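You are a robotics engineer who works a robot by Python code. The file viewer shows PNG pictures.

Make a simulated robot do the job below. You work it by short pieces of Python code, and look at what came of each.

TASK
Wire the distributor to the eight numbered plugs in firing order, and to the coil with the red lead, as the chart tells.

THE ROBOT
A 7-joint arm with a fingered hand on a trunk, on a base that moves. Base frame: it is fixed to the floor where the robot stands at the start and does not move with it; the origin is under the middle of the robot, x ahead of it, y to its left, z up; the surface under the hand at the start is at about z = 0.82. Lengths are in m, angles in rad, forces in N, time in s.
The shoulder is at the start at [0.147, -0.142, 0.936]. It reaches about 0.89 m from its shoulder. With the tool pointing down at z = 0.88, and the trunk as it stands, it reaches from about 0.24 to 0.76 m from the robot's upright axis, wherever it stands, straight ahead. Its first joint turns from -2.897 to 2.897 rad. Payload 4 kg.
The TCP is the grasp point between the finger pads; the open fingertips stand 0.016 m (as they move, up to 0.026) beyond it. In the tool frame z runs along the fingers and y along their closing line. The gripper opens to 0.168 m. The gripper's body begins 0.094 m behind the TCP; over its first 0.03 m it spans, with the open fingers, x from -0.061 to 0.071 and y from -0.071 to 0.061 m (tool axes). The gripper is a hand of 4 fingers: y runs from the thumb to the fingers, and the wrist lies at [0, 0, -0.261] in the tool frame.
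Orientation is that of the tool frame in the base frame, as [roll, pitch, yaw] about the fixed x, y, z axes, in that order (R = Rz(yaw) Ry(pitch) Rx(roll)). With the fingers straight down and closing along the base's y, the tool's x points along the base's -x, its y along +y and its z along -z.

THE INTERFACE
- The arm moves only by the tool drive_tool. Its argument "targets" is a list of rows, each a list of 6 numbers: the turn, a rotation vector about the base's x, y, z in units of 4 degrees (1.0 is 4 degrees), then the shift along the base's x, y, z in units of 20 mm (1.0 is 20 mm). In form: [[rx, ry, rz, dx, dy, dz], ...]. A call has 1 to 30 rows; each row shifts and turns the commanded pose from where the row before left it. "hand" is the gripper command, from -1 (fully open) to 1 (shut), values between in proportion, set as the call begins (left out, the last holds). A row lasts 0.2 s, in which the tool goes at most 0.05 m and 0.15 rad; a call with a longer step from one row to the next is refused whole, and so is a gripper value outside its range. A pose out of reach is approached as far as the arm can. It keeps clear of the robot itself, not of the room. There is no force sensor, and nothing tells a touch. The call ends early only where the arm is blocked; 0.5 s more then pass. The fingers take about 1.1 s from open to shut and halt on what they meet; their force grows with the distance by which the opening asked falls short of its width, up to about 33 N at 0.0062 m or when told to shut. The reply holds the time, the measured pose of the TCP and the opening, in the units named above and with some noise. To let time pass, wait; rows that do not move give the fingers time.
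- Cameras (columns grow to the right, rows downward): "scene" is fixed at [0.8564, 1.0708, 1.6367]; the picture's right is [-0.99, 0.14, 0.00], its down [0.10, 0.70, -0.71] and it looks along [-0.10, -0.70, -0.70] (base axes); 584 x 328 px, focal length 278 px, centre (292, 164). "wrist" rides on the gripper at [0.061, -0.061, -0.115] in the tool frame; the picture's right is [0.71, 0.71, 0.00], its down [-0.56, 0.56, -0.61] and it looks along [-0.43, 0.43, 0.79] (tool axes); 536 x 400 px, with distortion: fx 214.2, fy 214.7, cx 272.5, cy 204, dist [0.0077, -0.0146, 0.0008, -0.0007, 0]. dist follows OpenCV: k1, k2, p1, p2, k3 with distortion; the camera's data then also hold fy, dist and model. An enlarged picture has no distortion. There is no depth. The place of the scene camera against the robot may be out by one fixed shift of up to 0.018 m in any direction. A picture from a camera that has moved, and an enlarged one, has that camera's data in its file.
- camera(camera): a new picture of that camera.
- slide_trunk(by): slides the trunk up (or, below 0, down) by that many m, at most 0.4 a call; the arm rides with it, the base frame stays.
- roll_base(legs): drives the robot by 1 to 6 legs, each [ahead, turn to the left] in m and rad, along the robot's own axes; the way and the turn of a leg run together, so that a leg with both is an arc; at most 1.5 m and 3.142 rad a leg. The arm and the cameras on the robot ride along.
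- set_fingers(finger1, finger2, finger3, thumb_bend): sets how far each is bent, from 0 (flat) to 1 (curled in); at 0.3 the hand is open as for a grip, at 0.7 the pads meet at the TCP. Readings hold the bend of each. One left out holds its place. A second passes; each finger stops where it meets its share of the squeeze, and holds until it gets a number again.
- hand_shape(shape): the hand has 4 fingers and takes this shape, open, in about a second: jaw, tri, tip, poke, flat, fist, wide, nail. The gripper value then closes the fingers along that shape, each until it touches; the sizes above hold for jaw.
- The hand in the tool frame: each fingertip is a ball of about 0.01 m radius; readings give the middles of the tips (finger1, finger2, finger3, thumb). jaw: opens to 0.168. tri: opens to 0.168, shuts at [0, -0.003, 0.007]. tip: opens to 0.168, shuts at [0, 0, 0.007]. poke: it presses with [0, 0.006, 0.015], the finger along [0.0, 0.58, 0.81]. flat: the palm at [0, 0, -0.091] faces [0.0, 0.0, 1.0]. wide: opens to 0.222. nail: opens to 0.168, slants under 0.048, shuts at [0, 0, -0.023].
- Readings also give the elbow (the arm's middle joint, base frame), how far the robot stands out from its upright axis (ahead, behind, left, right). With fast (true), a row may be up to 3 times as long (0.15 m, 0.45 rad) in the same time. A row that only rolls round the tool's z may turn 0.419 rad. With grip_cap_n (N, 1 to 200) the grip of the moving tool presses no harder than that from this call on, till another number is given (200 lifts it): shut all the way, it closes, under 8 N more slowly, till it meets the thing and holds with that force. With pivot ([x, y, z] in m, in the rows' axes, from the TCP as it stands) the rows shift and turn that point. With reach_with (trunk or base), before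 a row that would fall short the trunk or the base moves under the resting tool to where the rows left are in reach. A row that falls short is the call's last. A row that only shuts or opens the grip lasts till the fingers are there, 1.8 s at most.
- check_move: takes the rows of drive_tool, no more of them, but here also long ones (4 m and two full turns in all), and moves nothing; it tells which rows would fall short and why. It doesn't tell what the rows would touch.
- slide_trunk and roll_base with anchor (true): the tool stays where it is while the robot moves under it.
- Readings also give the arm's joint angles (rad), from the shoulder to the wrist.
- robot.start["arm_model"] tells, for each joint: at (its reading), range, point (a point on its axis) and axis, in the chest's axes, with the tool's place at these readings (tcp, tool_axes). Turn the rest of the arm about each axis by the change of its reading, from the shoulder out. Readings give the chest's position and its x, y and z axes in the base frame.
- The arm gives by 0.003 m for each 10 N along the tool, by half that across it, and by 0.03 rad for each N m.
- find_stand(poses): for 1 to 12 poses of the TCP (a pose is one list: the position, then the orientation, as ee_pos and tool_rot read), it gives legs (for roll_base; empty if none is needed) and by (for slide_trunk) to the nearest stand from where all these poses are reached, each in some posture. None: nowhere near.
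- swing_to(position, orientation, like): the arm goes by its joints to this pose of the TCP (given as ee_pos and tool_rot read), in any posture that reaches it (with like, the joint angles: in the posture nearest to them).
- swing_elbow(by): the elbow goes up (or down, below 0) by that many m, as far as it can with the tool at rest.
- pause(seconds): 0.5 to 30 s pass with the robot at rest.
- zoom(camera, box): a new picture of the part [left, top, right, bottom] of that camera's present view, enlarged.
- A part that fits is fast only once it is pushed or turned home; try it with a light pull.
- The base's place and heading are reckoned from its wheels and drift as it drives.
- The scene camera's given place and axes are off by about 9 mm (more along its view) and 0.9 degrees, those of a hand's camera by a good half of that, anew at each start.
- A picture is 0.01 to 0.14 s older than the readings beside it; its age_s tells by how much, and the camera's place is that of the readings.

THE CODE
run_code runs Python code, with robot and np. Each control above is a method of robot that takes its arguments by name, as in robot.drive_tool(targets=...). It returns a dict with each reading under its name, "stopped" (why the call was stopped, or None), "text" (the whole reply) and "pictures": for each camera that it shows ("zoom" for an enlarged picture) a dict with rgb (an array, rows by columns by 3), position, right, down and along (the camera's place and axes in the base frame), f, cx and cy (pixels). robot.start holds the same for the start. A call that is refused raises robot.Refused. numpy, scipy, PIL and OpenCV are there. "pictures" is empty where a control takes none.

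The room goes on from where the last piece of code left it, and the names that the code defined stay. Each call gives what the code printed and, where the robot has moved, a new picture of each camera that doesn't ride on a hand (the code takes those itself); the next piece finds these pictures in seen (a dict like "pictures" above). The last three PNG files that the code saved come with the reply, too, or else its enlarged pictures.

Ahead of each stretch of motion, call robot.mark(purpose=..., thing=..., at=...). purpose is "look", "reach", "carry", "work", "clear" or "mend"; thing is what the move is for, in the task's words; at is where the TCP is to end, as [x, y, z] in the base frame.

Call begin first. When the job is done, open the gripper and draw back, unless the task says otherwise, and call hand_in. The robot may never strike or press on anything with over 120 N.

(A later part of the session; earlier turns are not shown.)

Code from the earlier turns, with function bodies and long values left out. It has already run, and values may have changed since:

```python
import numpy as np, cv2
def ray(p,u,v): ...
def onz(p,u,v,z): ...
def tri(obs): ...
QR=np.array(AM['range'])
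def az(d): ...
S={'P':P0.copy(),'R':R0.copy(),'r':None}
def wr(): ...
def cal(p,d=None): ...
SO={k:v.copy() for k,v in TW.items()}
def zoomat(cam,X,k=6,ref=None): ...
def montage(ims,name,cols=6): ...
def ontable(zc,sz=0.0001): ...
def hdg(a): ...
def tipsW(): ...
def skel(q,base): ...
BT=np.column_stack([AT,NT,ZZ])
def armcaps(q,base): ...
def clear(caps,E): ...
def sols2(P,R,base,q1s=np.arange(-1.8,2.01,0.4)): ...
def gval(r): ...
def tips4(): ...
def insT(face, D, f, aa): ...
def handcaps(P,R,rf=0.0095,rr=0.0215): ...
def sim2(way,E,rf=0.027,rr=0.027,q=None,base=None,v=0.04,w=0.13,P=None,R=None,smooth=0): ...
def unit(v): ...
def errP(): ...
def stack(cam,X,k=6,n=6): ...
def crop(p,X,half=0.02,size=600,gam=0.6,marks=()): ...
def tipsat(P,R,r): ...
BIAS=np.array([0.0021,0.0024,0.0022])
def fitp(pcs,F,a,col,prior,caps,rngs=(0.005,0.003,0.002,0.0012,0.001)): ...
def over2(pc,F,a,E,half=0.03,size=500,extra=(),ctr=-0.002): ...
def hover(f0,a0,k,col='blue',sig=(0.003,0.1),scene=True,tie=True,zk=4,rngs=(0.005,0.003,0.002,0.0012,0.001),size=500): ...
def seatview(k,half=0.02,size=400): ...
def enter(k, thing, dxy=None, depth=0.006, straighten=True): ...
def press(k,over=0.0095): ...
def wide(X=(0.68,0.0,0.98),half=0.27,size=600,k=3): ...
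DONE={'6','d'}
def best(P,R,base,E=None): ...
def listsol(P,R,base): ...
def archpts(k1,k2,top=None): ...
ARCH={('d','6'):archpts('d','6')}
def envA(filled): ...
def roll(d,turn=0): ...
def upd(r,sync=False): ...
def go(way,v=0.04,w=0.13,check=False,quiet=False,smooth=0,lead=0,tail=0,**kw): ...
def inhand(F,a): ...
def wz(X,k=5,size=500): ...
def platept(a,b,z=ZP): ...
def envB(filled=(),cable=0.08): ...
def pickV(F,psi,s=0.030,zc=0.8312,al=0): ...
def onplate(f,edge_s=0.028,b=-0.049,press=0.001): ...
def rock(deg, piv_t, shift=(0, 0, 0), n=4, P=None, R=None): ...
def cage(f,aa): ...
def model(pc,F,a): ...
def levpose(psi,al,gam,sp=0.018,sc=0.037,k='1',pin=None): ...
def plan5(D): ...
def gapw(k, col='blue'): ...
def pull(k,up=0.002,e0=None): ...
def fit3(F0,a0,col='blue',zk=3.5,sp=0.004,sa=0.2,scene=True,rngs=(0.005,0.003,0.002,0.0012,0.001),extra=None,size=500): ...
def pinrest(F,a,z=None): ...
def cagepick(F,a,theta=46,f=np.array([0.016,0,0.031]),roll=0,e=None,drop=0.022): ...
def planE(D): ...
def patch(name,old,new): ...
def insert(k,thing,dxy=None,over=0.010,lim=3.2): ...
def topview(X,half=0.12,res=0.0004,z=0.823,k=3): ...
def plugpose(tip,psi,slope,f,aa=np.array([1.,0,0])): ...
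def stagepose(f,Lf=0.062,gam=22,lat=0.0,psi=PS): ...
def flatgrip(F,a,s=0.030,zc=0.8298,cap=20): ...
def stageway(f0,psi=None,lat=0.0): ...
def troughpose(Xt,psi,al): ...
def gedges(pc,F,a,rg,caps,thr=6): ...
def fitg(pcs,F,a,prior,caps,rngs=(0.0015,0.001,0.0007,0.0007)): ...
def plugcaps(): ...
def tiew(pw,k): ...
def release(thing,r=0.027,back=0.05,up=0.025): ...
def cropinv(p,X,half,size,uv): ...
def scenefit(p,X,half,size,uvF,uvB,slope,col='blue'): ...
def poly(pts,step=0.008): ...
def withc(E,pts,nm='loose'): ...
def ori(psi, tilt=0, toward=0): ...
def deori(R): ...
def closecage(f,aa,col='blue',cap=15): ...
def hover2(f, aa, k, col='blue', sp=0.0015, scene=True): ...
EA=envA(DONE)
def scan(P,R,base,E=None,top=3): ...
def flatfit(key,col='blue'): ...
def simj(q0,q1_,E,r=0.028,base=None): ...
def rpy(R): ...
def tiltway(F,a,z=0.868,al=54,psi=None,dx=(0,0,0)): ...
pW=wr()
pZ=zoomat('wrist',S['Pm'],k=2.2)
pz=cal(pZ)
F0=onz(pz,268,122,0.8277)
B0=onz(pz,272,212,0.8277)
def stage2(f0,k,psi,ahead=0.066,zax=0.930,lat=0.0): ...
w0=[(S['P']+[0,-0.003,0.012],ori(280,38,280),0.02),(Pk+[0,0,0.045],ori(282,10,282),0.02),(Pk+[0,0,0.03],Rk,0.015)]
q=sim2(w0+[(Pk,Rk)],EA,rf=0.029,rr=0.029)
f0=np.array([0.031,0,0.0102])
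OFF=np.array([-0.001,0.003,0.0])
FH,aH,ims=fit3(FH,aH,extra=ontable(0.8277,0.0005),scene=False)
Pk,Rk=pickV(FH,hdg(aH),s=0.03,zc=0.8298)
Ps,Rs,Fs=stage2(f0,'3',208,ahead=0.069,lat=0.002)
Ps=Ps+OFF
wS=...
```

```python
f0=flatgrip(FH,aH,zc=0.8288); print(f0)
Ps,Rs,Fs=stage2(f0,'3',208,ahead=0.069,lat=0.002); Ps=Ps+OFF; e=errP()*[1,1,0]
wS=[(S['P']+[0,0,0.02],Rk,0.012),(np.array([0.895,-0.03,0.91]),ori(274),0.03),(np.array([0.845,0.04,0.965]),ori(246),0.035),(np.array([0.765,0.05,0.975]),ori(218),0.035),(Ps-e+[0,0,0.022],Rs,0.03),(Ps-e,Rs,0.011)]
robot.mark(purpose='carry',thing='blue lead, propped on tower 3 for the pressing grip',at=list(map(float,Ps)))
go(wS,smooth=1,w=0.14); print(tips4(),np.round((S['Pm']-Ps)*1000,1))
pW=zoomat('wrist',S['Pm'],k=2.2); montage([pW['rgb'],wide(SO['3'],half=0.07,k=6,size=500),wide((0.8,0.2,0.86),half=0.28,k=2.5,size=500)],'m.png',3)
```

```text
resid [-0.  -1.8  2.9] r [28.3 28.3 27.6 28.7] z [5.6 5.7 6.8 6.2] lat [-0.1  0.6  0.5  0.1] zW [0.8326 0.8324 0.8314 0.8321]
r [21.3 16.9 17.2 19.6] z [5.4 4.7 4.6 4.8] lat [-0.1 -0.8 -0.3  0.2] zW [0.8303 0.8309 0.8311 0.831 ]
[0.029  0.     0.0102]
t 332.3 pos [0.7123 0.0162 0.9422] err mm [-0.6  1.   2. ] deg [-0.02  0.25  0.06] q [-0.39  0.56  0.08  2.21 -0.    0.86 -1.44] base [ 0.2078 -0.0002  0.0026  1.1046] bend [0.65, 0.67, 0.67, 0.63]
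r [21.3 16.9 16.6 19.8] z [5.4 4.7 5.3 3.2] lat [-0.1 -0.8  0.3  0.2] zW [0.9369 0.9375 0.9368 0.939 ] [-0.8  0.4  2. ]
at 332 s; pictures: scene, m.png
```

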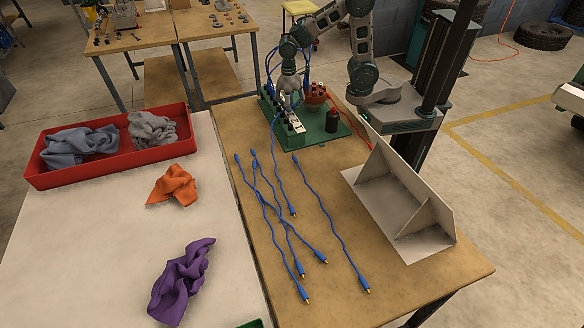

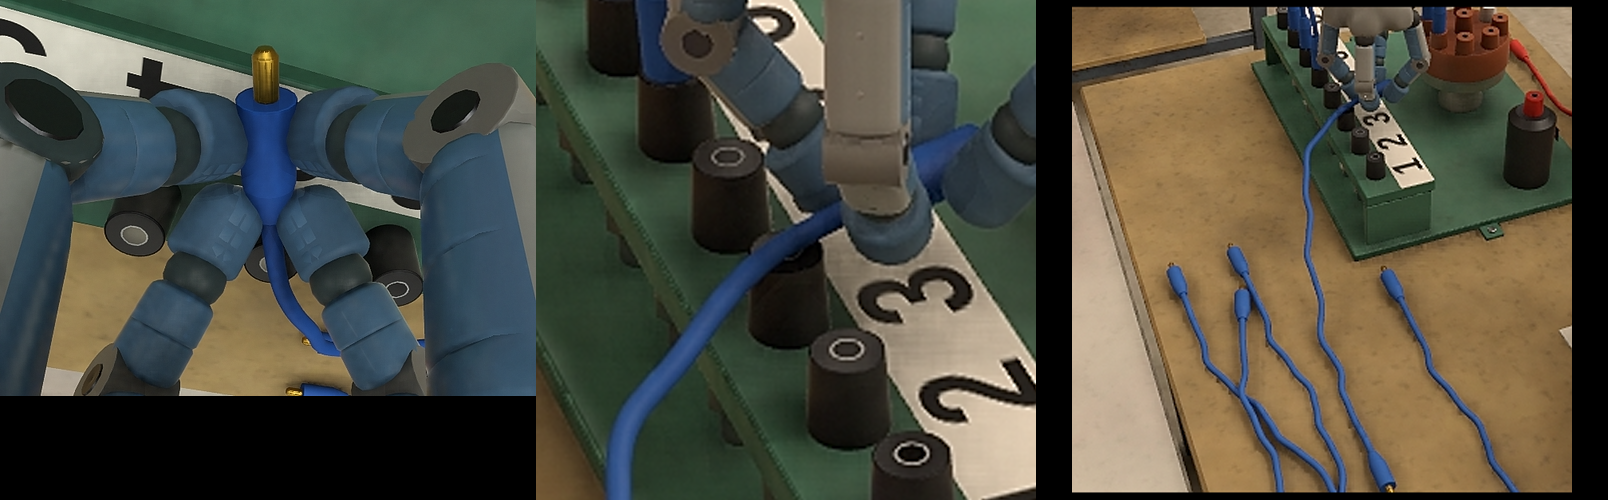

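```python
robot.mark(purpose='work',thing='blue lead plug, settling it into the pressing grip',at=list(map(float,S['Pm']-[0,0,0.008])))
go([(S['P']+[0,0,-0.008]+0.002*az(298),S['R'],0.004)],hand=gval(0.027),tail=1,quiet=True); print(tips4())
pW=zoomat('wrist',S['Pm'],k=2.2); montage([pW['rgb'],wide(SO['3'],half=0.07,k=6,size=500)],'m.png',2)
```

```text
r [27.6 26.9 27.1 27.1] z [7.2 7.2 6.8 6.4] lat [ 0.   0.5 -0.3  0.1] zW [0.9264 0.9262 0.9264 0.927 ]
at 334 s; pictures: scene, m.png
```

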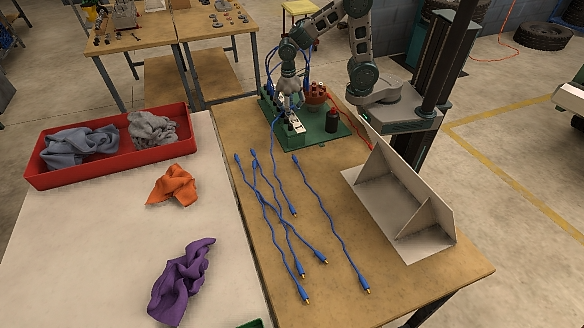

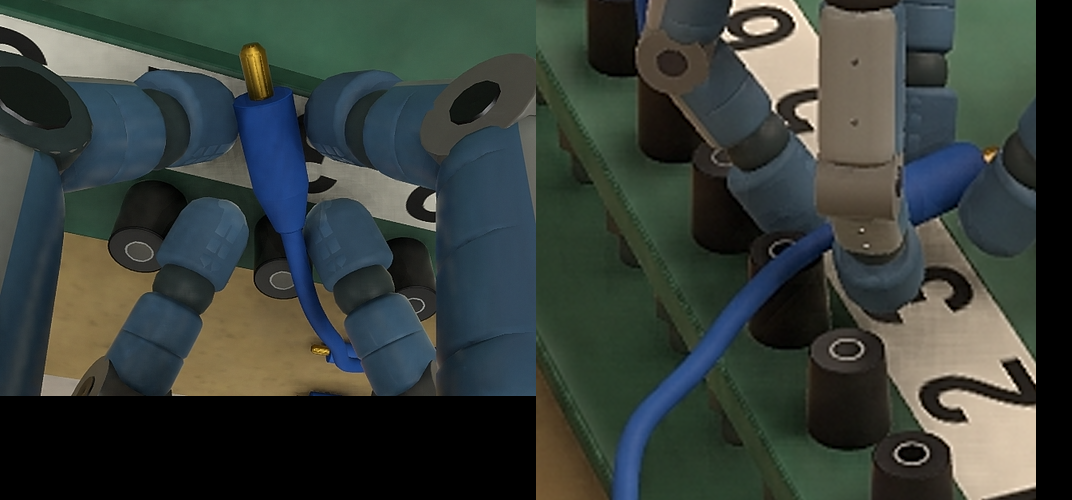

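```python
t=np.radians(95)
f,aa,ims=hover(np.array([0.028,0.002,0.000]),unit([np.sin(t),0.14,np.cos(t)]),None,sig=(0.006,0.25),scene=False); cage(f,aa); print(S['F'],S['a']); 
ims.append(over2(cal(stack('scene',S['F'],n=2)),S['F']-OFF,S['a'],None,half=0.05,size=500,ctr=-0.018)); montage(ims,'m.png',2)
```

```text
face [28.4 -2.   6.3] skew -10.0 theta 85.7 [(103, 0.06)] r [27.6 26.9 27.1 27.1] z [7.2 7.2 6.8 6.4] lat 
front s 9.2 off 1.1 lat 19.3; rear s 46.6 off 4.1 lat 19.4; 
[ 0.6886 -0.0016  0.9278] [-0.7851 -0.6154 -0.0699]
at 334 s; pictures: m.png
```

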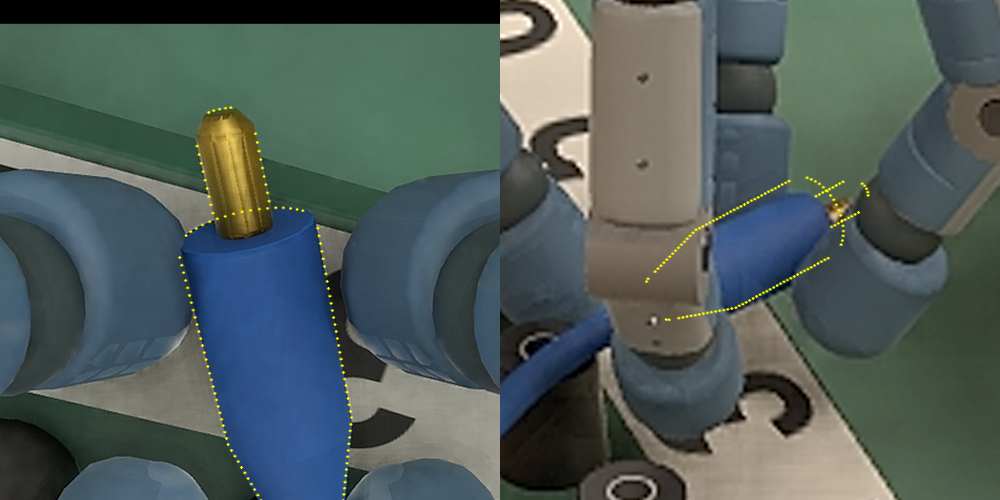

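```python
go([(S['P']+[0,0,-0.0065]+0.001*az(298)+0.002*az(208),S['R'],0.004)],quiet=True); print(tips4())
f,aa,ims=hover(f-[0,0,0.003],aa,None,sig=(0.006,0.25),scene=False); cage(f,aa); print(S['F'],S['a']); 
ims.append(over2(cal(stack('scene',S['F'],n=2)),S['F']-OFF,S['a'],None,half=0.05,size=500,ctr=-0.018,extra=[x-OFF for x in tipsW()])); ims.append(zoomat('wrist',S['Pm'],k=2.2)['rgb']); montage(ims,'m.png',3)
```

```text
r [26.7 26.9 27.1 25.4] z [6.9 7.2 6.8 7.3] lat [ 0.2  0.5 -0.3  0.2] zW [0.92   0.9195 0.9197 0.9194]

face [28.4 -2.   3.3] skew -10.0 theta 85.7 [(0, 9)] r [26.7 26.9 27.1 25.4] z [6.9 7.2 6.8 7.3] lat 
front s 10.0 off 4.4 lat 18.4; rear s 46.4 off 7.1 lat 19.4; 
[ 0.6878 -0.0029  0.924 ] [-0.7861 -0.6143 -0.0683]
at 335 s; pictures: scene, m.png
```

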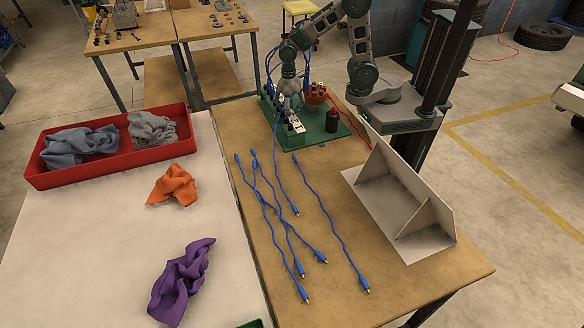

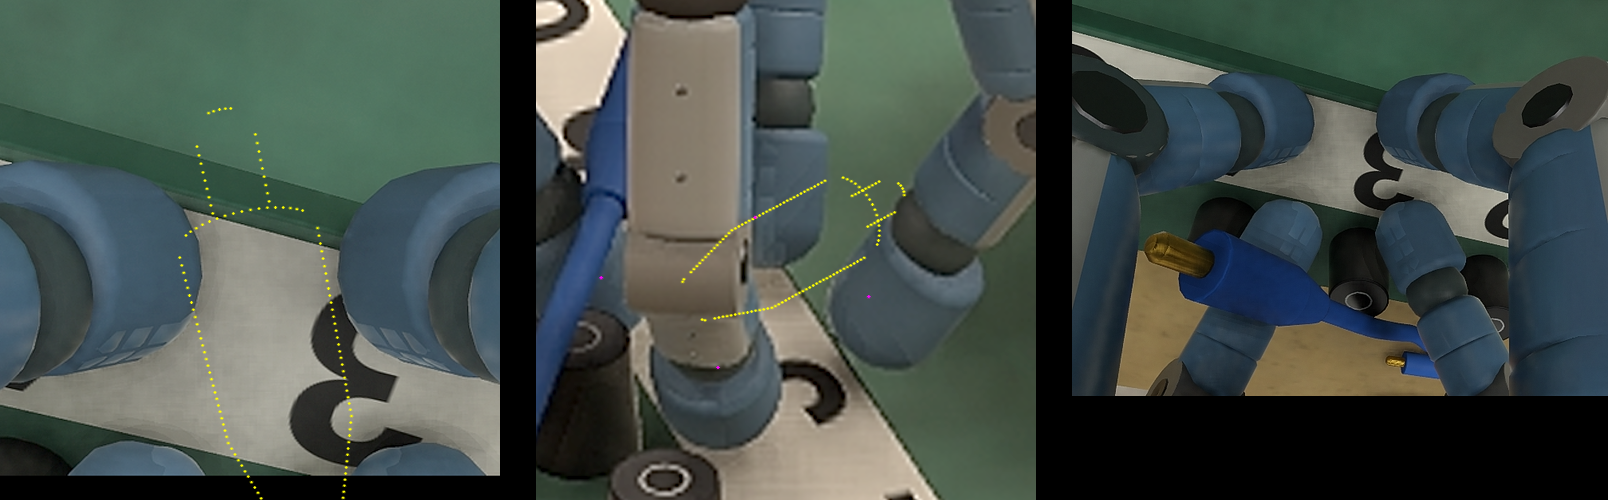

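```python
pZ=zoomat('wrist',S['Pm'],k=1.6); ps=stack('scene',SO['3']+[0,0,0.02],n=3); X=SO['3']+[0,0,0.02]
montage([cv2.resize(pZ['rgb'],None,fx=1.6,fy=1.6),crop(ps,X,half=0.08,size=640,gam=0.8)],'m.png',2)
```

```text
at 335 s; pictures: m.png
```

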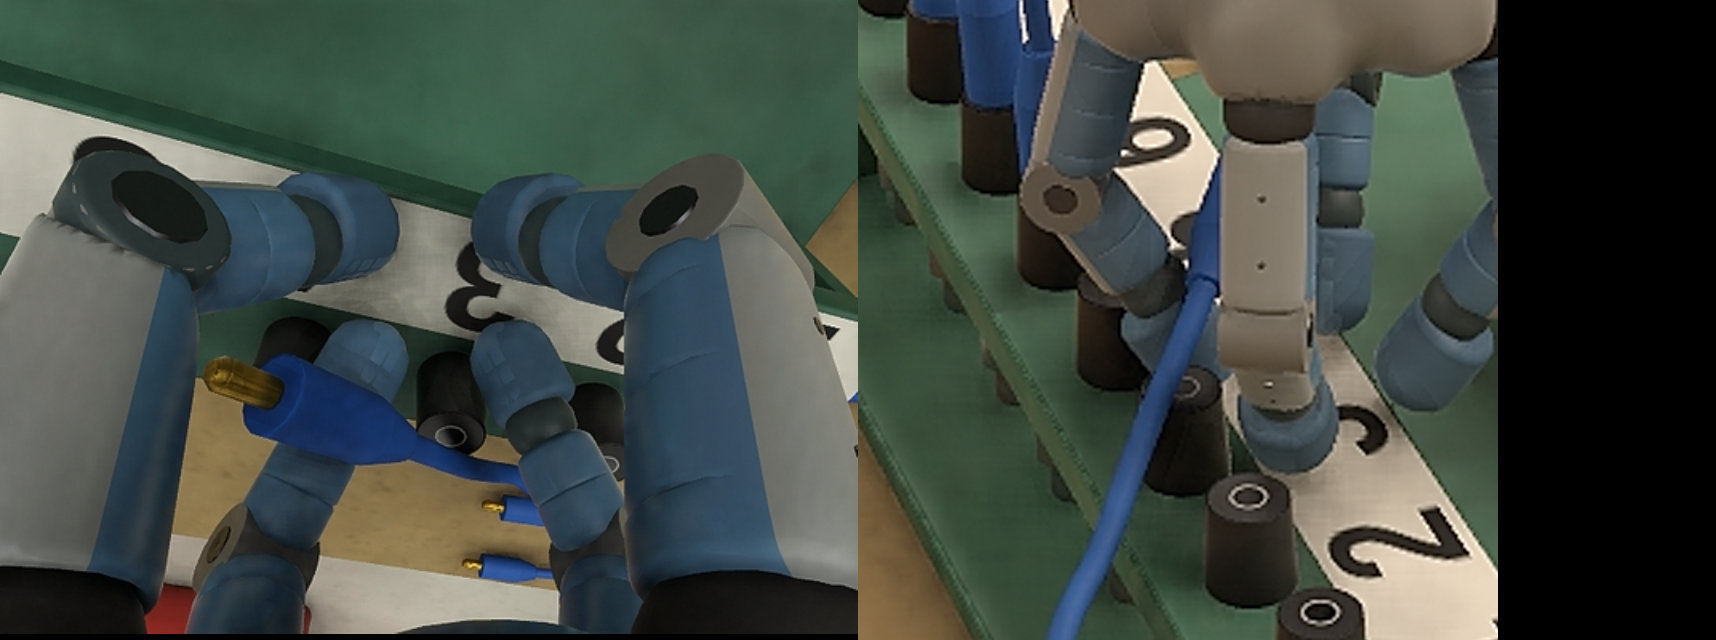

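```python
pz=cal(pZ); pcs=cal(ps)
Bk,res=tri([(pz,412/1.6,447/1.6),(pcs,*cropinv(ps,X,0.08,640,(1203-858,278)))]); print(Bk,res)
o,d=ray(pz,272/1.6,393/1.6); ts=np.linspace(0.05,0.2,300); L=np.linalg.norm(o+ts[:,None]*d-Bk,axis=1); i=np.where(np.diff(np.sign(L-0.043)))[0]; print([o+ts[j]*d for j in i])
F0=o+ts[i[0]]*d; a0=unit(F0-Bk)
Fh,ah,ims=fit3(F0,a0,scene=False,sp=0.004,sa=0.2,zk=2.5); f,aa=inhand(Fh,ah); print(f,aa,'cone end',Fh-0.043*ah,inhand(Fh-0.043*ah,ah)[0])
ims.append(over2(pcs,Fh-OFF,ah,None,half=0.05,size=500,ctr=-0.018)); montage(ims,'m.png',2)
```

```text
[0.7385 0.0185 0.9493] [0.00213385451673197, 0.002133854516731923]
[array([ 0.7195, -0.018 ,  0.9621]), array([ 0.7544, -0.0167,  0.9305])]
F [ 0.7198 -0.0175  0.9619] heading 237.9 slope -24.7 cone z 0.9453 [(96, 0.06)]
[ 0.0075 -0.0285 -0.0353] [ 0.7903 -0.4514 -0.4144] cone end [0.7405 0.0156 0.944 ] [-0.0264 -0.0091 -0.0175]
at 335 s; pictures: m.png
```

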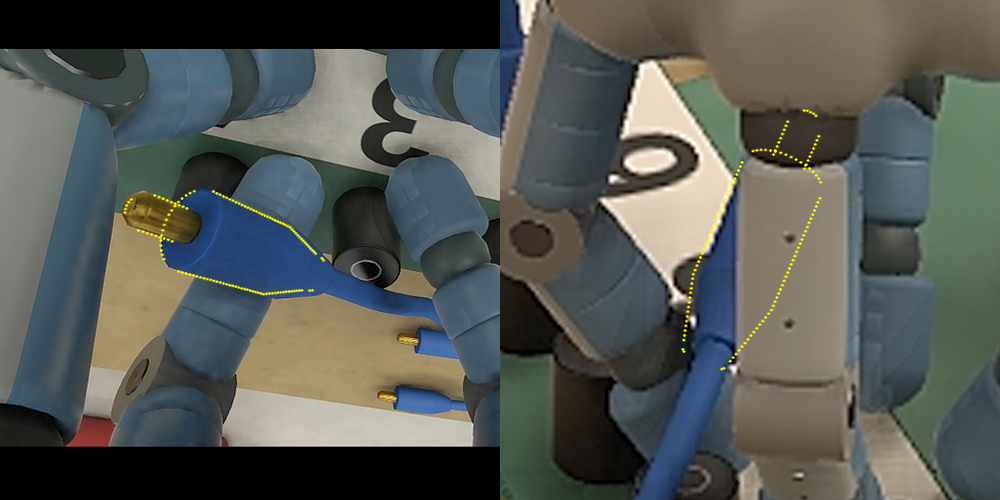

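```python
print(S['q'],deori(S['R']))
for psi,al,z in ((236,30,0.948),(240,40,0.952),(245,50,0.962),(250,60,0.972),(250,68,0.978),(258,66,0.978)):
    Xt=np.array([0.742,0.016,z]); Pt,Rt=troughpose(Xt,psi,al)
    print(psi,al,z,clear(handcaps(Pt,Rt,0.017,0.027),EA),scan(Pt,Rt,S['base'])[:12:2])
```

```text
[-0.384  0.559  0.115  2.227  0.     0.805 -1.447] (np.float64(208.0), np.float64(0.0), np.float64(0.0))
236 30 0.948 (0.008649426551253885, 'tip2', 't3') ['-0.8:m0.31 c86 link1/coil', '-0.4:m0.50 c49 link1/tcoil', '-0.0:m0.52 c58 link1/coil']
240 40 0.952 (0.012507904494309045, 'tip2', 't3') ['-0.4:m0.02 c49 link1/tcoil']
245 50 0.962 (0.02209216737012466, 'tip2', 't3') []
250 60 0.972 (0.031664843765977765, 'tip3', 't3') []
250 68 0.978 (0.03244622496142144, 'prox2', 't2') []
258 66 0.978 (0.03564766461451836, 'prox2', 't2') []
at 335 s; pictures: none, as the robot has not moved
```

```python
r=robot.set_fingers(finger2=0.668,finger3=0.668); upd(r); print(tips4())
pZ=zoomat('wrist',S['Pm'],k=1.6); ps=stack('scene',SO['3']+[0,0,0.02],n=2)
montage([pZ['rgb'],crop(ps,X,half=0.08,size=500,gam=0.8)],'m.png',2)
e=errP(); wT=[troughpose(np.array(Xt)-e,psi,al)+(0.008,) for Xt,psi,al in [((0.726,0.019,0.932),213,3),((0.733,0.016,0.941),225,12),((0.7395,0.0135,0.9445),238,30)]]
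EO=(EA[0]+OFF-e,EA[1]); sim2(wT,EO,rf=0.018,rr=0.027)
```

```text
r [26.7 17.8 18.5 25.4] z [6.9 7.1 7.  7.3] lat [ 0.2 -0.1 -0.4  0.2] zW [0.9203 0.9199 0.9199 0.9197]
rows 6 unreached 0 margin 0.35 skel 0.268 arm (0.037, 'j6', 'arche') hand (0.0031, 'tip3', 't4', array([0.713, 0.012, 0.929])) q [-0.34  0.03  0.5   1.75  0.9   1.15 -2.27]
at 336 s; pictures: scene, m.png
```

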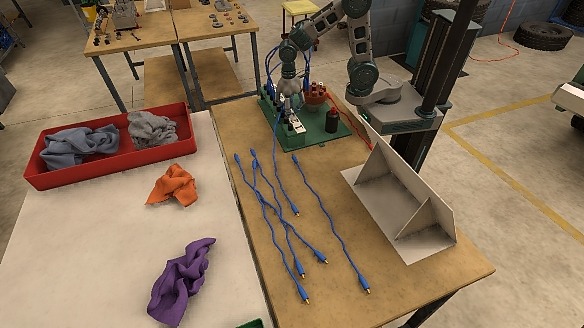

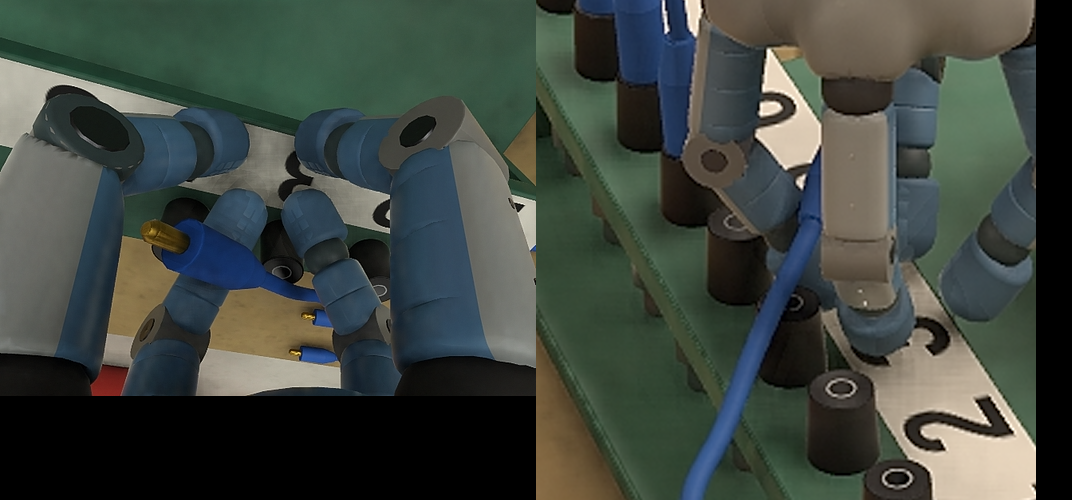

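```python
go(wT,w=0.1,smooth=1); print(tips4())
pZ=zoomat('wrist',S['Pm'],k=1.6); ps=stack('scene',SO['3']+[0,0,0.02],n=2)
montage([pZ['rgb'],crop(ps,X,half=0.08,size=500,gam=0.8)],'m.png',2)
```

```text
t 338.7 pos [0.7357 0.008  0.9573] err mm [0.7 0.8 1.9] deg [-0.01  0.04 -0.04] q [-0.33  0.01  0.5   1.75  0.91  1.16 -2.27] base [0.2079 0.0001 0.0026 1.1046] bend [0.62, 0.66, 0.66, 0.62]
r [26.7 17.8 18.5 25.4] z [6.9 7.1 7.  7.3] lat [ 0.2 -0.1 -0.4  0.2] zW [0.9607 0.9448 0.9448 0.96  ]
at 339 s; pictures: scene, m.png
```

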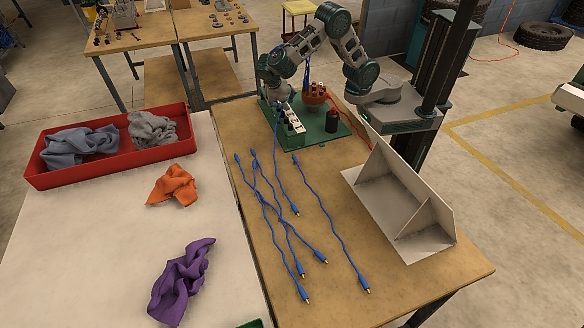

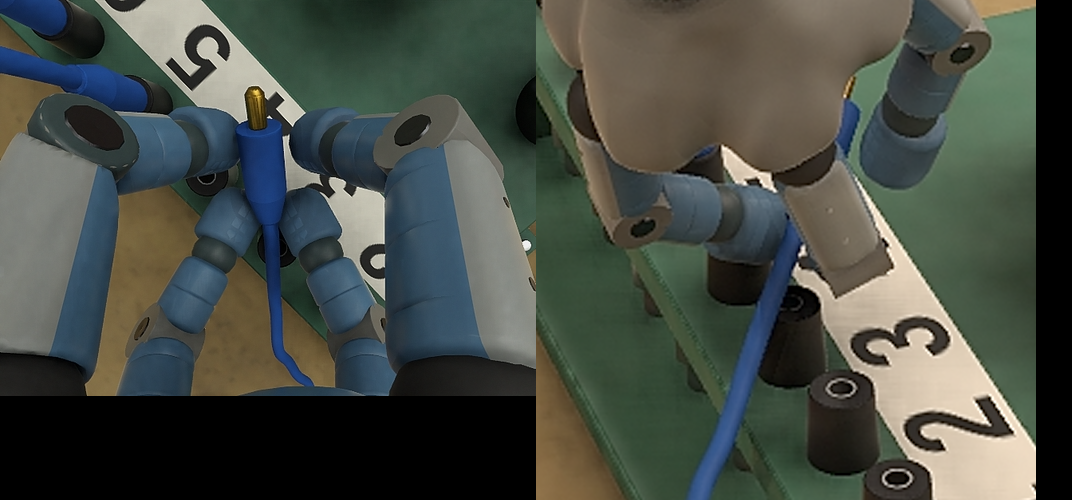

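```python
t=np.radians(82)
f,aa,ims=hover(np.array([0.025,-0.002,0.004]),unit([np.sin(t),-0.07,np.cos(t)]),None,sig=(0.006,0.25),scene=False); cage(f,aa); print(S['F'],S['a'],hdg(S['a'])); montage(ims,'m.png',2)
```

```text
face [30.4 -2.1  1.1] skew -4.2 theta 90.9 [(97, 0.06)] r [26.7 17.8 18.5 25.4] z [6.9 7.1 7.  7.3] lat 
front s 12.2 off 5.8 lat 18.4; rear s 43.2 off 5.3 lat 12.9; 
[ 0.7237 -0.0166  0.9719] [-0.3917 -0.7635  0.5134] 242.84129192257828
at 339 s; pictures: m.png
```

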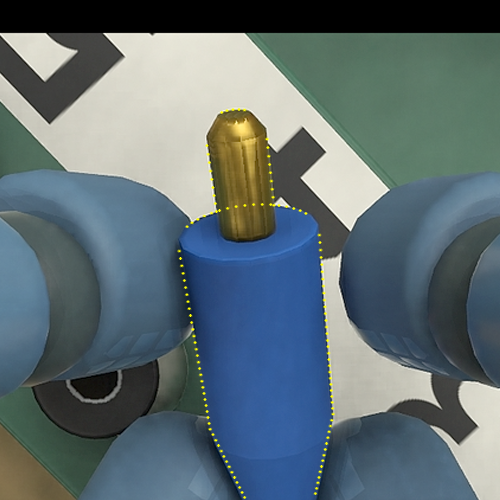

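```python
e=errP(); EO=(EA[0]+OFF-e,EA[1])
wC=[troughpose(np.array(Xt)-e,psi,al)+(v,) for Xt,psi,al,v in [((0.752,0.04,0.972),245,29,0.018),((0.81,0.052,0.972),264,32,0.03),((0.855,0.022,0.925),277,43,0.03),((0.868,-0.008,0.875),283,53,0.022),((0.871,-0.022,0.857),284,56,0.012)]]
for i in range(1,len(wC)+1): sim2(wC[:i],EO,rf=0.016,rr=0.022)
print('lowest',min(min(c[0][2],c[1][2])-c[2] for c in handcaps(wC[-1][0]+e,wC[-1][1],0.016,0.03)))
go(wC,check=True,smooth=1)
```

```text
rows 2 unreached 0 margin 0.42 skel 0.265 arm (0.047, 'link1', 'tcoil') hand (0.0104, 'tip2', 't3', array([0.737, 0.011, 0.96 ])) q [-0.33 -0.07  0.49  1.67  1.05  1.19 -2.46]
rows 4 unreached 0 margin 0.15 skel 0.25 arm (0.047, 'link1', 'tcoil') hand (0.0112, 'tip2', 't3', array([0.738, 0.012, 0.961])) q [-0.32 -0.16  0.65  1.44  1.2   1.08 -2.85]
rows 6 unreached 0 margin 0.12 skel 0.235 arm (0.047, 'link1', 'tcoil') hand (0.0115, 'tip2', 't3', array([0.738, 0.013, 0.962])) q [-0.3  -0.19  0.83  1.44  1.16  0.8  -2.89]
rows 8 unreached 0 margin 0.12 skel 0.219 arm (0.046, 'link1', 'tcoil') hand (0.0113, 'tip2', 't3', array([0.738, 0.013, 0.961])) q [-0.29 -0.22  1.    1.5   1.15  0.57 -2.78]
rows 9 unreached 0 margin 0.12 skel 0.215 arm (0.046, 'link1', 'tcoil') hand (0.0115, 'tip2', 't3', array([0.738, 0.013, 0.962])) q [-0.29 -0.22  1.07  1.49  1.16  0.5  -2.74]
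lowest 0.8451952640347327
13 every row is in reach
fingertips at the last pose, as now bent (base frame): [[0.857, -0.044, 0.881], [0.858, -0.026, 0.855], [0.883, -0.02, 0.855], [0.893, -0.035, 0.881]]
at 339 s; pictures: scene
```

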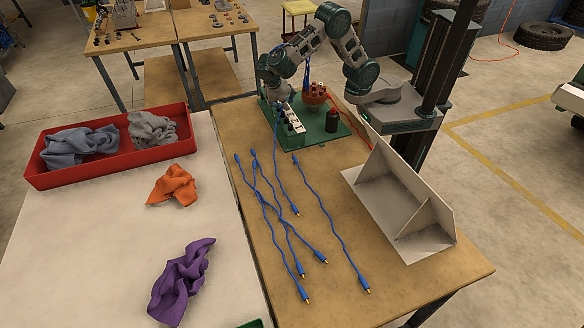

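```python
r=robot.set_fingers(finger1=0.655,thumb_bend=0.655); upd(r); print(tips4())
wC=[troughpose(np.array(Xt)-e,psi,al)+(v,) for Xt,psi,al,v in [((0.752,0.04,0.972),245,29,0.018),((0.81,0.052,0.972),264,32,0.03),((0.855,0.022,0.925),277,43,0.03),((0.868,-0.008,0.873),283,54,0.022),((0.871,-0.024,0.851),284,58,0.012)]]
robot.mark(purpose='carry',thing='blue lead plug, tilting the hand for the pressing grip',at=list(map(float,wC[-1][0])))
go(wC,smooth=1,w=0.12); print(tips4())
f,aa,ims=hover(f,aa,None,sig=(0.006,0.25),scene=False); cage(f,aa)
montage(ims+[zoomat('wrist',S['Pm'],k=1.6)['rgb'],wide((0.85,0.2,0.86),half=0.28,k=2.5,size=500)],'m.png',3)
```

```text
r [19.9 17.8 18.5 18.9] z [6.8 7.1 7.  6.5] lat [ 0.1 -0.1 -0.4 -0.3] zW [0.9583 0.9447 0.9447 0.9582]
t 343.3 pos [ 0.8702 -0.0261  0.8638] err mm [-0.4 -0.   0.2] deg [ 0.14 -0.26 -0.12] q [-0.29 -0.22  1.12  1.47  1.18  0.49 -2.73] base [ 0.2078 -0.0001  0.0026  1.1046] bend [0.65, 0.66, 0.66, 0.64]
r [18.8 17.1 18.5 18.9] z [7.3 7.2 7.  6.5] lat [ 0.2  0.2 -0.4 -0.3] zW [0.871  0.8498 0.8493 0.8716]

face [28.1  0.8  1. ] skew 0.5 theta 80.7 [(57, 0.07)] r [18.8 17.1 18.5 18.9] z [7.3 7.2 7.  6.5] lat 
front s 13.8 off 8.2 lat 13.5; rear s 39.0 off 12.5 lat 12.8;
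at 345 s; pictures: scene, m.png
```

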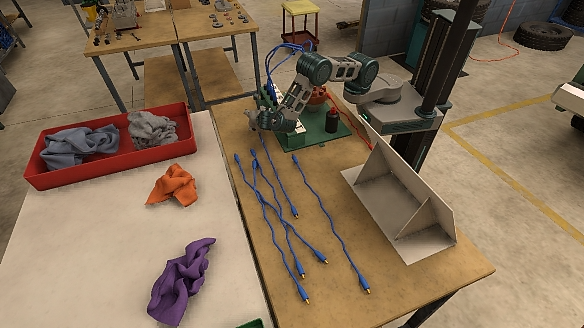

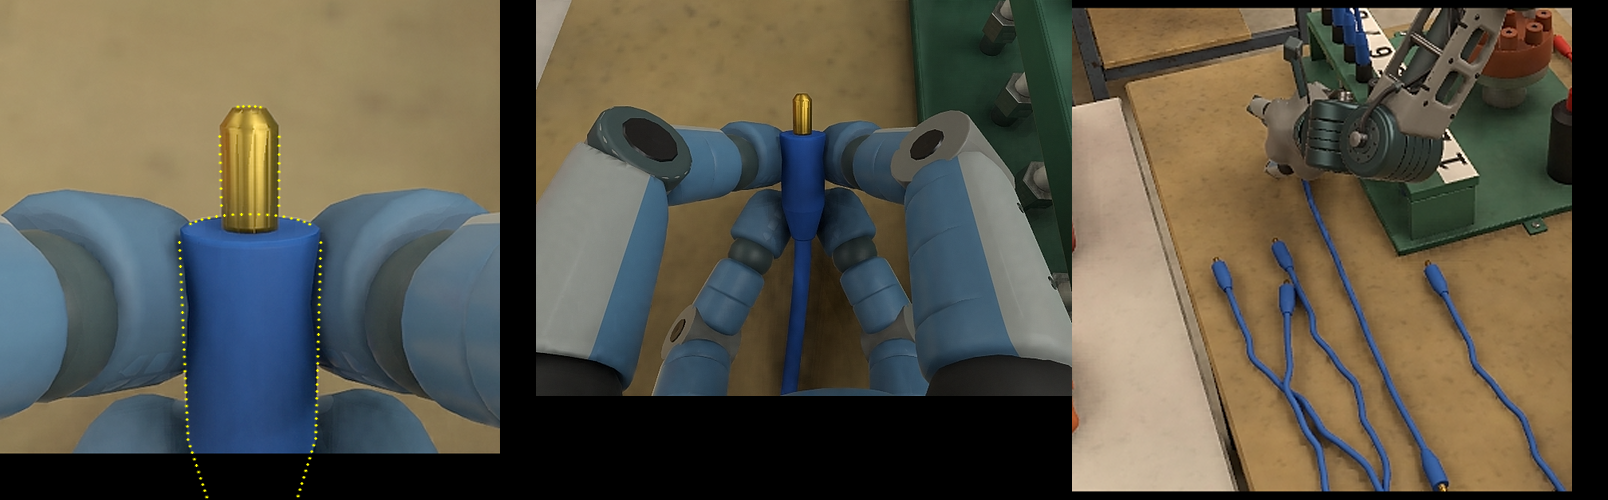

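```python
robot.mark(purpose='work',thing='blue lead plug, settling it into the pressing grip',at=list(map(float,S['Pm'])))
r=robot.set_fingers(finger1=0.59,thumb_bend=0.59,finger2=0.672,finger3=0.672); upd(r); print(tips4())
t=np.radians(50)
f,aa,ims=hover(np.array([0.024,0,0.026]),np.array([np.sin(t),0,np.cos(t)]),None,sig=(0.008,0.25),scene=False); cage(f,aa)
montage(ims+[zoomat('wrist',S['Pm'],k=1.6)['rgb']],'m.png',2)
```

```text
r [30.8 15.7 16.1 29.6] z [6.3 7.2 7.1 6.4] lat [-0.1  0.2  0.  -0.6] zW [0.8789 0.8506 0.8504 0.8779]

face [23.7  2.2 25.9] skew 5.1 theta 40.3 [(57, 0.04)] r [30.8 15.7 16.1 29.6] z [6.3 7.2 7.1 6.4] lat 
front s 16.7 off -10.6 lat 21.5; rear s 36.9 off 14.5 lat 11.3;
at 346 s; pictures: scene, m.png
```

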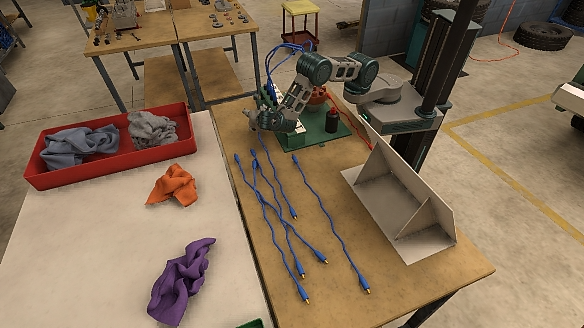

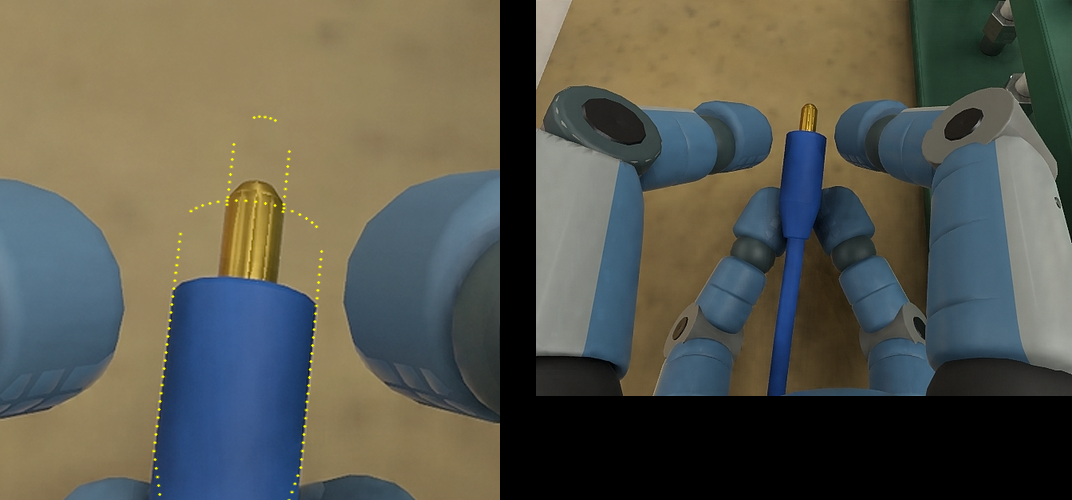

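```python
t=np.radians(50)
f,aa,ims=hover(np.array([0.018,0.0015,0.018]),unit([np.sin(t),0.08,np.cos(t)]),None,sig=(0.008,0.25),scene=False); cage(f,aa); print(S['F'],S['a'])
montage(ims,'m.png',2)
```

```text
face [18.3  1.4 18.8] skew 5.3 theta 43.5 [(105, 0.04)] r [30.8 15.7 16.1 29.6] z [6.3 7.2 7.1 6.4] lat 
front s 7.1 off -10.6 lat 21.5; rear s 28.7 off 13.3 lat 11.3; 
[ 0.8754 -0.0504  0.8705] [ 0.1435 -0.9698  0.1974]
at 346 s; pictures: m.png
```

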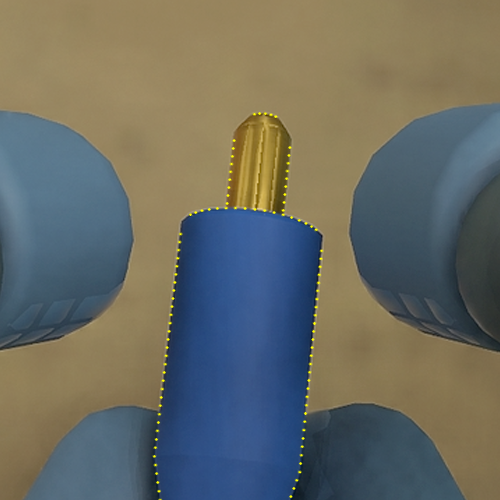

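```python
go([(S['P']-0.011*az(279)+[0.001,0,-0.002],S['R'],0.012)],quiet=True)
f,aa,ims=hover(f+0.005*aa,aa,None,sig=(0.008,0.25),scene=False,rngs=(0.007,0.005,0.003,0.002,0.001)); cage(f,aa); print(S['F'],S['a'])
montage(ims,'m.png',2)
```

```text
face [21.8  4.2 28.5] skew 6.9 theta 42.3 [(97, 0.04)] r [31.8 15.7 16.1 29.6] z [6.9 7.2 7.1 6.4] lat 
front s 16.9 off -14.2 lat 22.2; rear s 38.3 off 10.0 lat 11.3; 
[ 0.8732 -0.0507  0.8653] [ 0.1176 -0.9773  0.176 ]
at 347 s; pictures: scene, m.png
```

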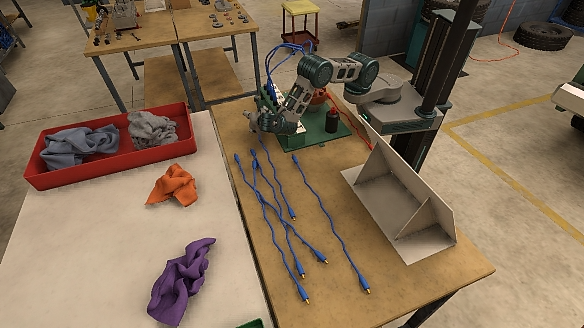

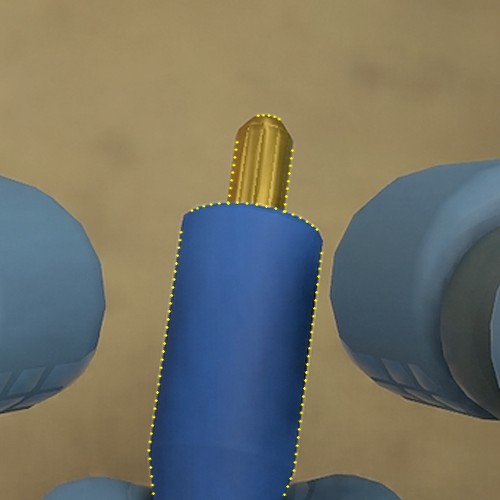

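```python
r=robot.set_fingers(finger1=0.662,thumb_bend=0.662,finger2=0.665,finger3=0.665); upd(r); print(tips4())
t=np.radians(40); f,aa,ims0=hover(np.array([0.018,0.001,0.030]),np.array([np.sin(t),0,np.cos(t)]),None,sig=(0.004,0.15),scene=False); cage(f,aa)
montage(ims0,'m.png',2)
```

```text
r [18.6 18.4 17.5 18. ] z [7.4 6.9 6.8 7. ] lat [-0.5 -0.5 -0.1  0.5] zW [0.8697 0.8472 0.8483 0.8697]

face [18.3  3.8 30.4] skew 6.6 theta 39.4 [(55, 0.06)] r [18.6 18.4 17.5 18. ] z [7.4 6.9 6.8 7. ] lat 
front s 21.4 off -10.8 lat 12.6; rear s 38.2 off 9.1 lat 12.6;
at 348 s; pictures: scene, m.png
```

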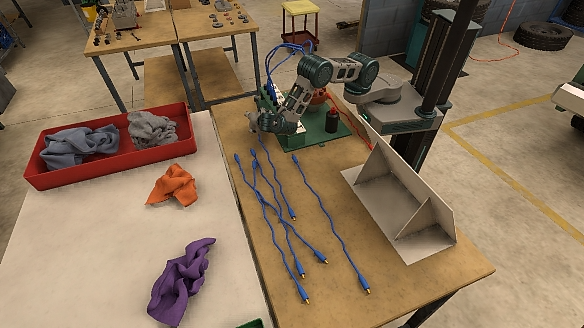

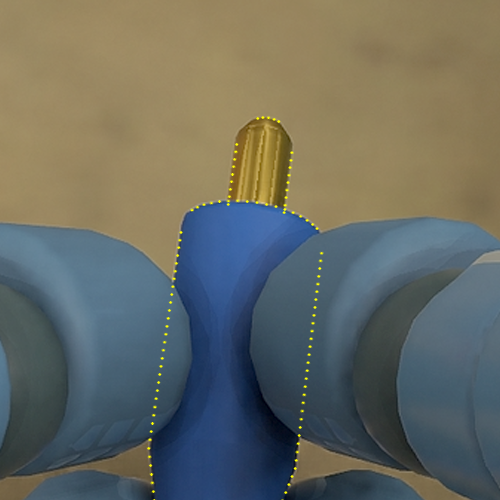

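```python
f,aa,ims=closecage(f,aa); montage(ims,'m.png',2)
tt=np.radians(33); fT=np.array([0.016,0,0.033]); aT=np.array([np.sin(tt),0,np.cos(tt)])
def sweepK(k,filled,arches,Ds,bases,f=fT,aa=aT):
    pts,names=envB(filled)
    for kk,v in arches.items(): pts=np.concatenate([pts,v]); names=names+['arch'+kk[0]]*len(v)
    E=(pts,names); hard=np.array([not n.startswith('arch') for n in names]); Eh=(pts[hard],[n for n in names if not n.startswith('arch')]); Ea=(pts[~hard],[n for n in names if n.startswith('arch')])
    print('==',k,sorted(filled))
    for D in Ds:
        P,R=insT(SO[k],D,f,aa); c1=clear(handcaps(P,R,0.015,0.015),Eh); c2=clear(handcaps(P,R,0.024,0.024),Eh); c3=clear(handcaps(P,R,0.015,0.015),Ea); o=''
        for bx in bases:
            b=(bx,0,0,1.104); bs=None
            for q in sols2(P,R,b,np.arange(-2.0,2.21,0.3)):
                m=np.min(np.minimum(q-QR[:,0],QR[:,1]-q)[:6]); sk=skel(q,b).min(); ca=clear(armcaps(q,b),E)[0]; sc=min(m,0.4)+min(sk-0.065,0.03)*10+min(ca,0.02)*10
                if bs is None or sc>bs[0]: bs=(sc,'| %.2f: q1 %.1f m %.2f sk %.2f arm %.0f '%(bx,q[0],m,sk,ca*1000))
            o+=bs[1] if bs else '| %.2f: - '%bx
        print(D,'shut %.1f %s open %.1f %s arch %.0f %s'%(c1[0]*1000,c1[2],c2[0]*1000,c2[2],c3[0]*1000,c3[2]),o)
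A0=dict(ARCH)
sweepK('4',DONE,A0,(-70,-55,-40,-25),(0.1,0.21))
sweepK('b',DONE|{'4'},A0,(270,290,305,320,340),(0.1,0.15,0.21))
A1=dict(A0); A1[('b','4')]=archpts('b','4',0.175)
sweepK('c',DONE|{'4','b'},A1,(240,250,259,270,280,290,300,310),(0.05,0.1,0.15))
sweepK('3',DONE|{'4','b','c'},A1,(-70,-55,-40,-25),(0.1,0.21))
```

```text
face [15.3  0.8 30.7] skew 1.3 theta 30.7 [(39, 0.04)] r [14.  14.7 15.5 15. ] z [5.7 5.7 6.3 6.7] lat 
front s 23.6 off -8.4 lat 10.0; rear s 34.6 off 9.9 lat 10.5; 
== 4 ['5', '6', '7', 'd', 'e', 'f']
-70 shut 13.4 t4 open 13.9 t4 arch 29 arche | 0.10: q1 -1.1 m 0.64 sk 0.21 arm 148 | 0.21: q1 -1.7 m 0.68 sk 0.22 arm 148 
-55 shut 13.5 t4 open 13.5 P5 arch 26 arche | 0.10: q1 -1.4 m 0.84 sk 0.22 arm 132 | 0.21: q1 -1.7 m 0.60 sk 0.24 arm 132 
-40 shut 13.4 t4 open 9.8 P5 arch 23 arche | 0.10: q1 -1.7 m 0.55 sk 0.23 arm 105 | 0.21: q1 -1.7 m 0.50 sk 0.26 arm 105 
-25 shut 13.4 P5 open 7.8 P5 arch 15 arche | 0.10: q1 -1.7 m 0.44 sk 0.27 arm 76 | 0.21: q1 -1.4 m 0.57 sk 0.25 arm 76 
== b ['4', '5', '6', '7', 'd', 'e', 'f']
270 shut 13.6 tb open 10.4 tc arch 19 archd | 0.10: q1 -1.7 m 0.56 sk 0.23 arm 157 | 0.15: q1 -1.7 m 0.58 sk 0.24 arm 157 | 0.21: q1 -1.7 m 0.48 sk 0.24 arm 156 
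290 shut 13.4 tb open 13.9 tb arch 25 archd | 0.10: q1 -1.7 m 0.53 sk 0.26 arm 176 | 0.15: q1 -1.7 m 0.50 sk 0.26 arm 176 | 0.21: q1 -1.7 m 0.27 sk 0.27 arm 176 
305 shut 13.5 tb open 13.9 tb arch 33 archd | 0.10: q1 -1.7 m 0.43 sk 0.29 arm 188 | 0.15: q1 -1.7 m 0.38 sk 0.29 arm 188 | 0.21: q1 -1.7 m 0.17 sk 0.29 arm 178 
320 shut 13.4 tb open 13.9 tb arch 39 archd | 0.10: q1 -1.4 m 0.32 sk 0.32 arm 195 | 0.15: q1 -1.7 m 0.20 sk 0.32 arm 195 | 0.21: q1 -1.7 m 0.07 sk 0.29 arm 178 
340 shut 13.4 tb open 10.4 ta arch 43 archd | 0.10: q1 -1.4 m 0.24 sk 0.33 arm 198 | 0.15: q1 -1.4 m 0.08 sk 0.29 arm 186 | 0.21: - 
== c ['4', '5', '6', '7', 'b', 'd', 'e', 'f']
240 shut -9.4 Pd open -7.0 Pd arch -10 archd | 0.05: q1 -0.2 m 0.23 sk 0.25 arm 73 | 0.10: q1 -0.5 m 0.41 sk 0.26 arm 72 | 0.15: q1 -0.8 m 0.48 sk 0.26 arm 72 
250 shut -9.1 Pd open -9.2 Pd arch -6 archd | 0.05: q1 -0.5 m 0.38 sk 0.24 arm 84 | 0.10: q1 -0.8 m 0.47 sk 0.24 arm 84 | 0.15: q1 -1.1 m 0.51 sk 0.25 arm 84 
259 shut -4.8 Pd open -10.1 Pb arch -1 archb | 0.05: q1 -0.8 m 0.46 sk 0.23 arm 94 | 0.10: q1 -1.1 m 0.51 sk 0.23 arm 94 | 0.15: q1 -1.4 m 0.53 sk 0.23 arm 94 
270 shut -9.1 Pb open -9.9 Pb arch -7 archb | 0.05: q1 -1.4 m 0.43 sk 0.22 arm 105 | 0.10: q1 -1.7 m 0.44 sk 0.22 arm 105 | 0.15: q1 -1.7 m 0.59 sk 0.23 arm 103 
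280 shut -7.9 Pb open -5.9 Pb arch -9 archb | 0.05: q1 -1.7 m 0.46 sk 0.21 arm 112 | 0.10: q1 -1.7 m 0.61 sk 0.23 arm 109 | 0.15: q1 -1.7 m 0.59 sk 0.24 arm 108 
290 shut -4.1 Pb open -3.1 Pd arch -9 archb | 0.05: q1 -1.7 m 0.59 sk 0.24 arm 114 | 0.10: q1 -1.7 m 0.57 sk 0.24 arm 112 | 0.15: q1 -1.7 m 0.54 sk 0.25 arm 112 
300 shut -1.2 Pb open -4.4 Pb arch -8 archb | 0.05: q1 -1.7 m 0.53 sk 0.26 arm 115 | 0.10: q1 -1.7 m 0.51 sk 0.27 arm 115 | 0.15: q1 -1.7 m 0.48 sk 0.27 arm 115 
310 shut -5.5 Pb open -9.0 Pb arch -6 archb | 0.05: q1 -1.7 m 0.47 sk 0.28 arm 117 | 0.10: q1 -1.7 m 0.43 sk 0.29 arm 116 | 0.15: q1 -1.7 m 0.39 sk 0.29 arm 116 
== 3 ['4', '5', '6', '7', 'b', 'c', 'd', 'e', 'f']
-70 shut 13.4 t3 open 13.9 t3 arch 29 archb | 0.10: q1 -1.1 m 0.59 sk 0.19 arm 137 | 0.21: q1 -1.7 m 0.65 sk 0.19 arm 140 
-55 shut 13.5 t3 open 13.5 P4 arch 26 archb | 0.10: q1 -1.4 m 0.80 sk 0.19 arm 131 | 0.21: q1 -2.0 m 0.46 sk 0.19 arm 131 
-40 shut 13.4 t3 open 9.8 P4 arch 23 archb | 0.10: q1 -1.7 m 0.65 sk 0.20 arm 109 | 0.21: q1 -1.7 m 0.63 sk 0.22 arm 108 
-25 shut 13.4 P4 open 7.8 P4 arch 15 archb | 0.10: q1 -1.7 m 0.54 sk 0.24 arm 80 | 0.21: q1 -1.7 m 0.50 sk 0.25 arm 80
at 349 s; pictures: scene, m.png
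```

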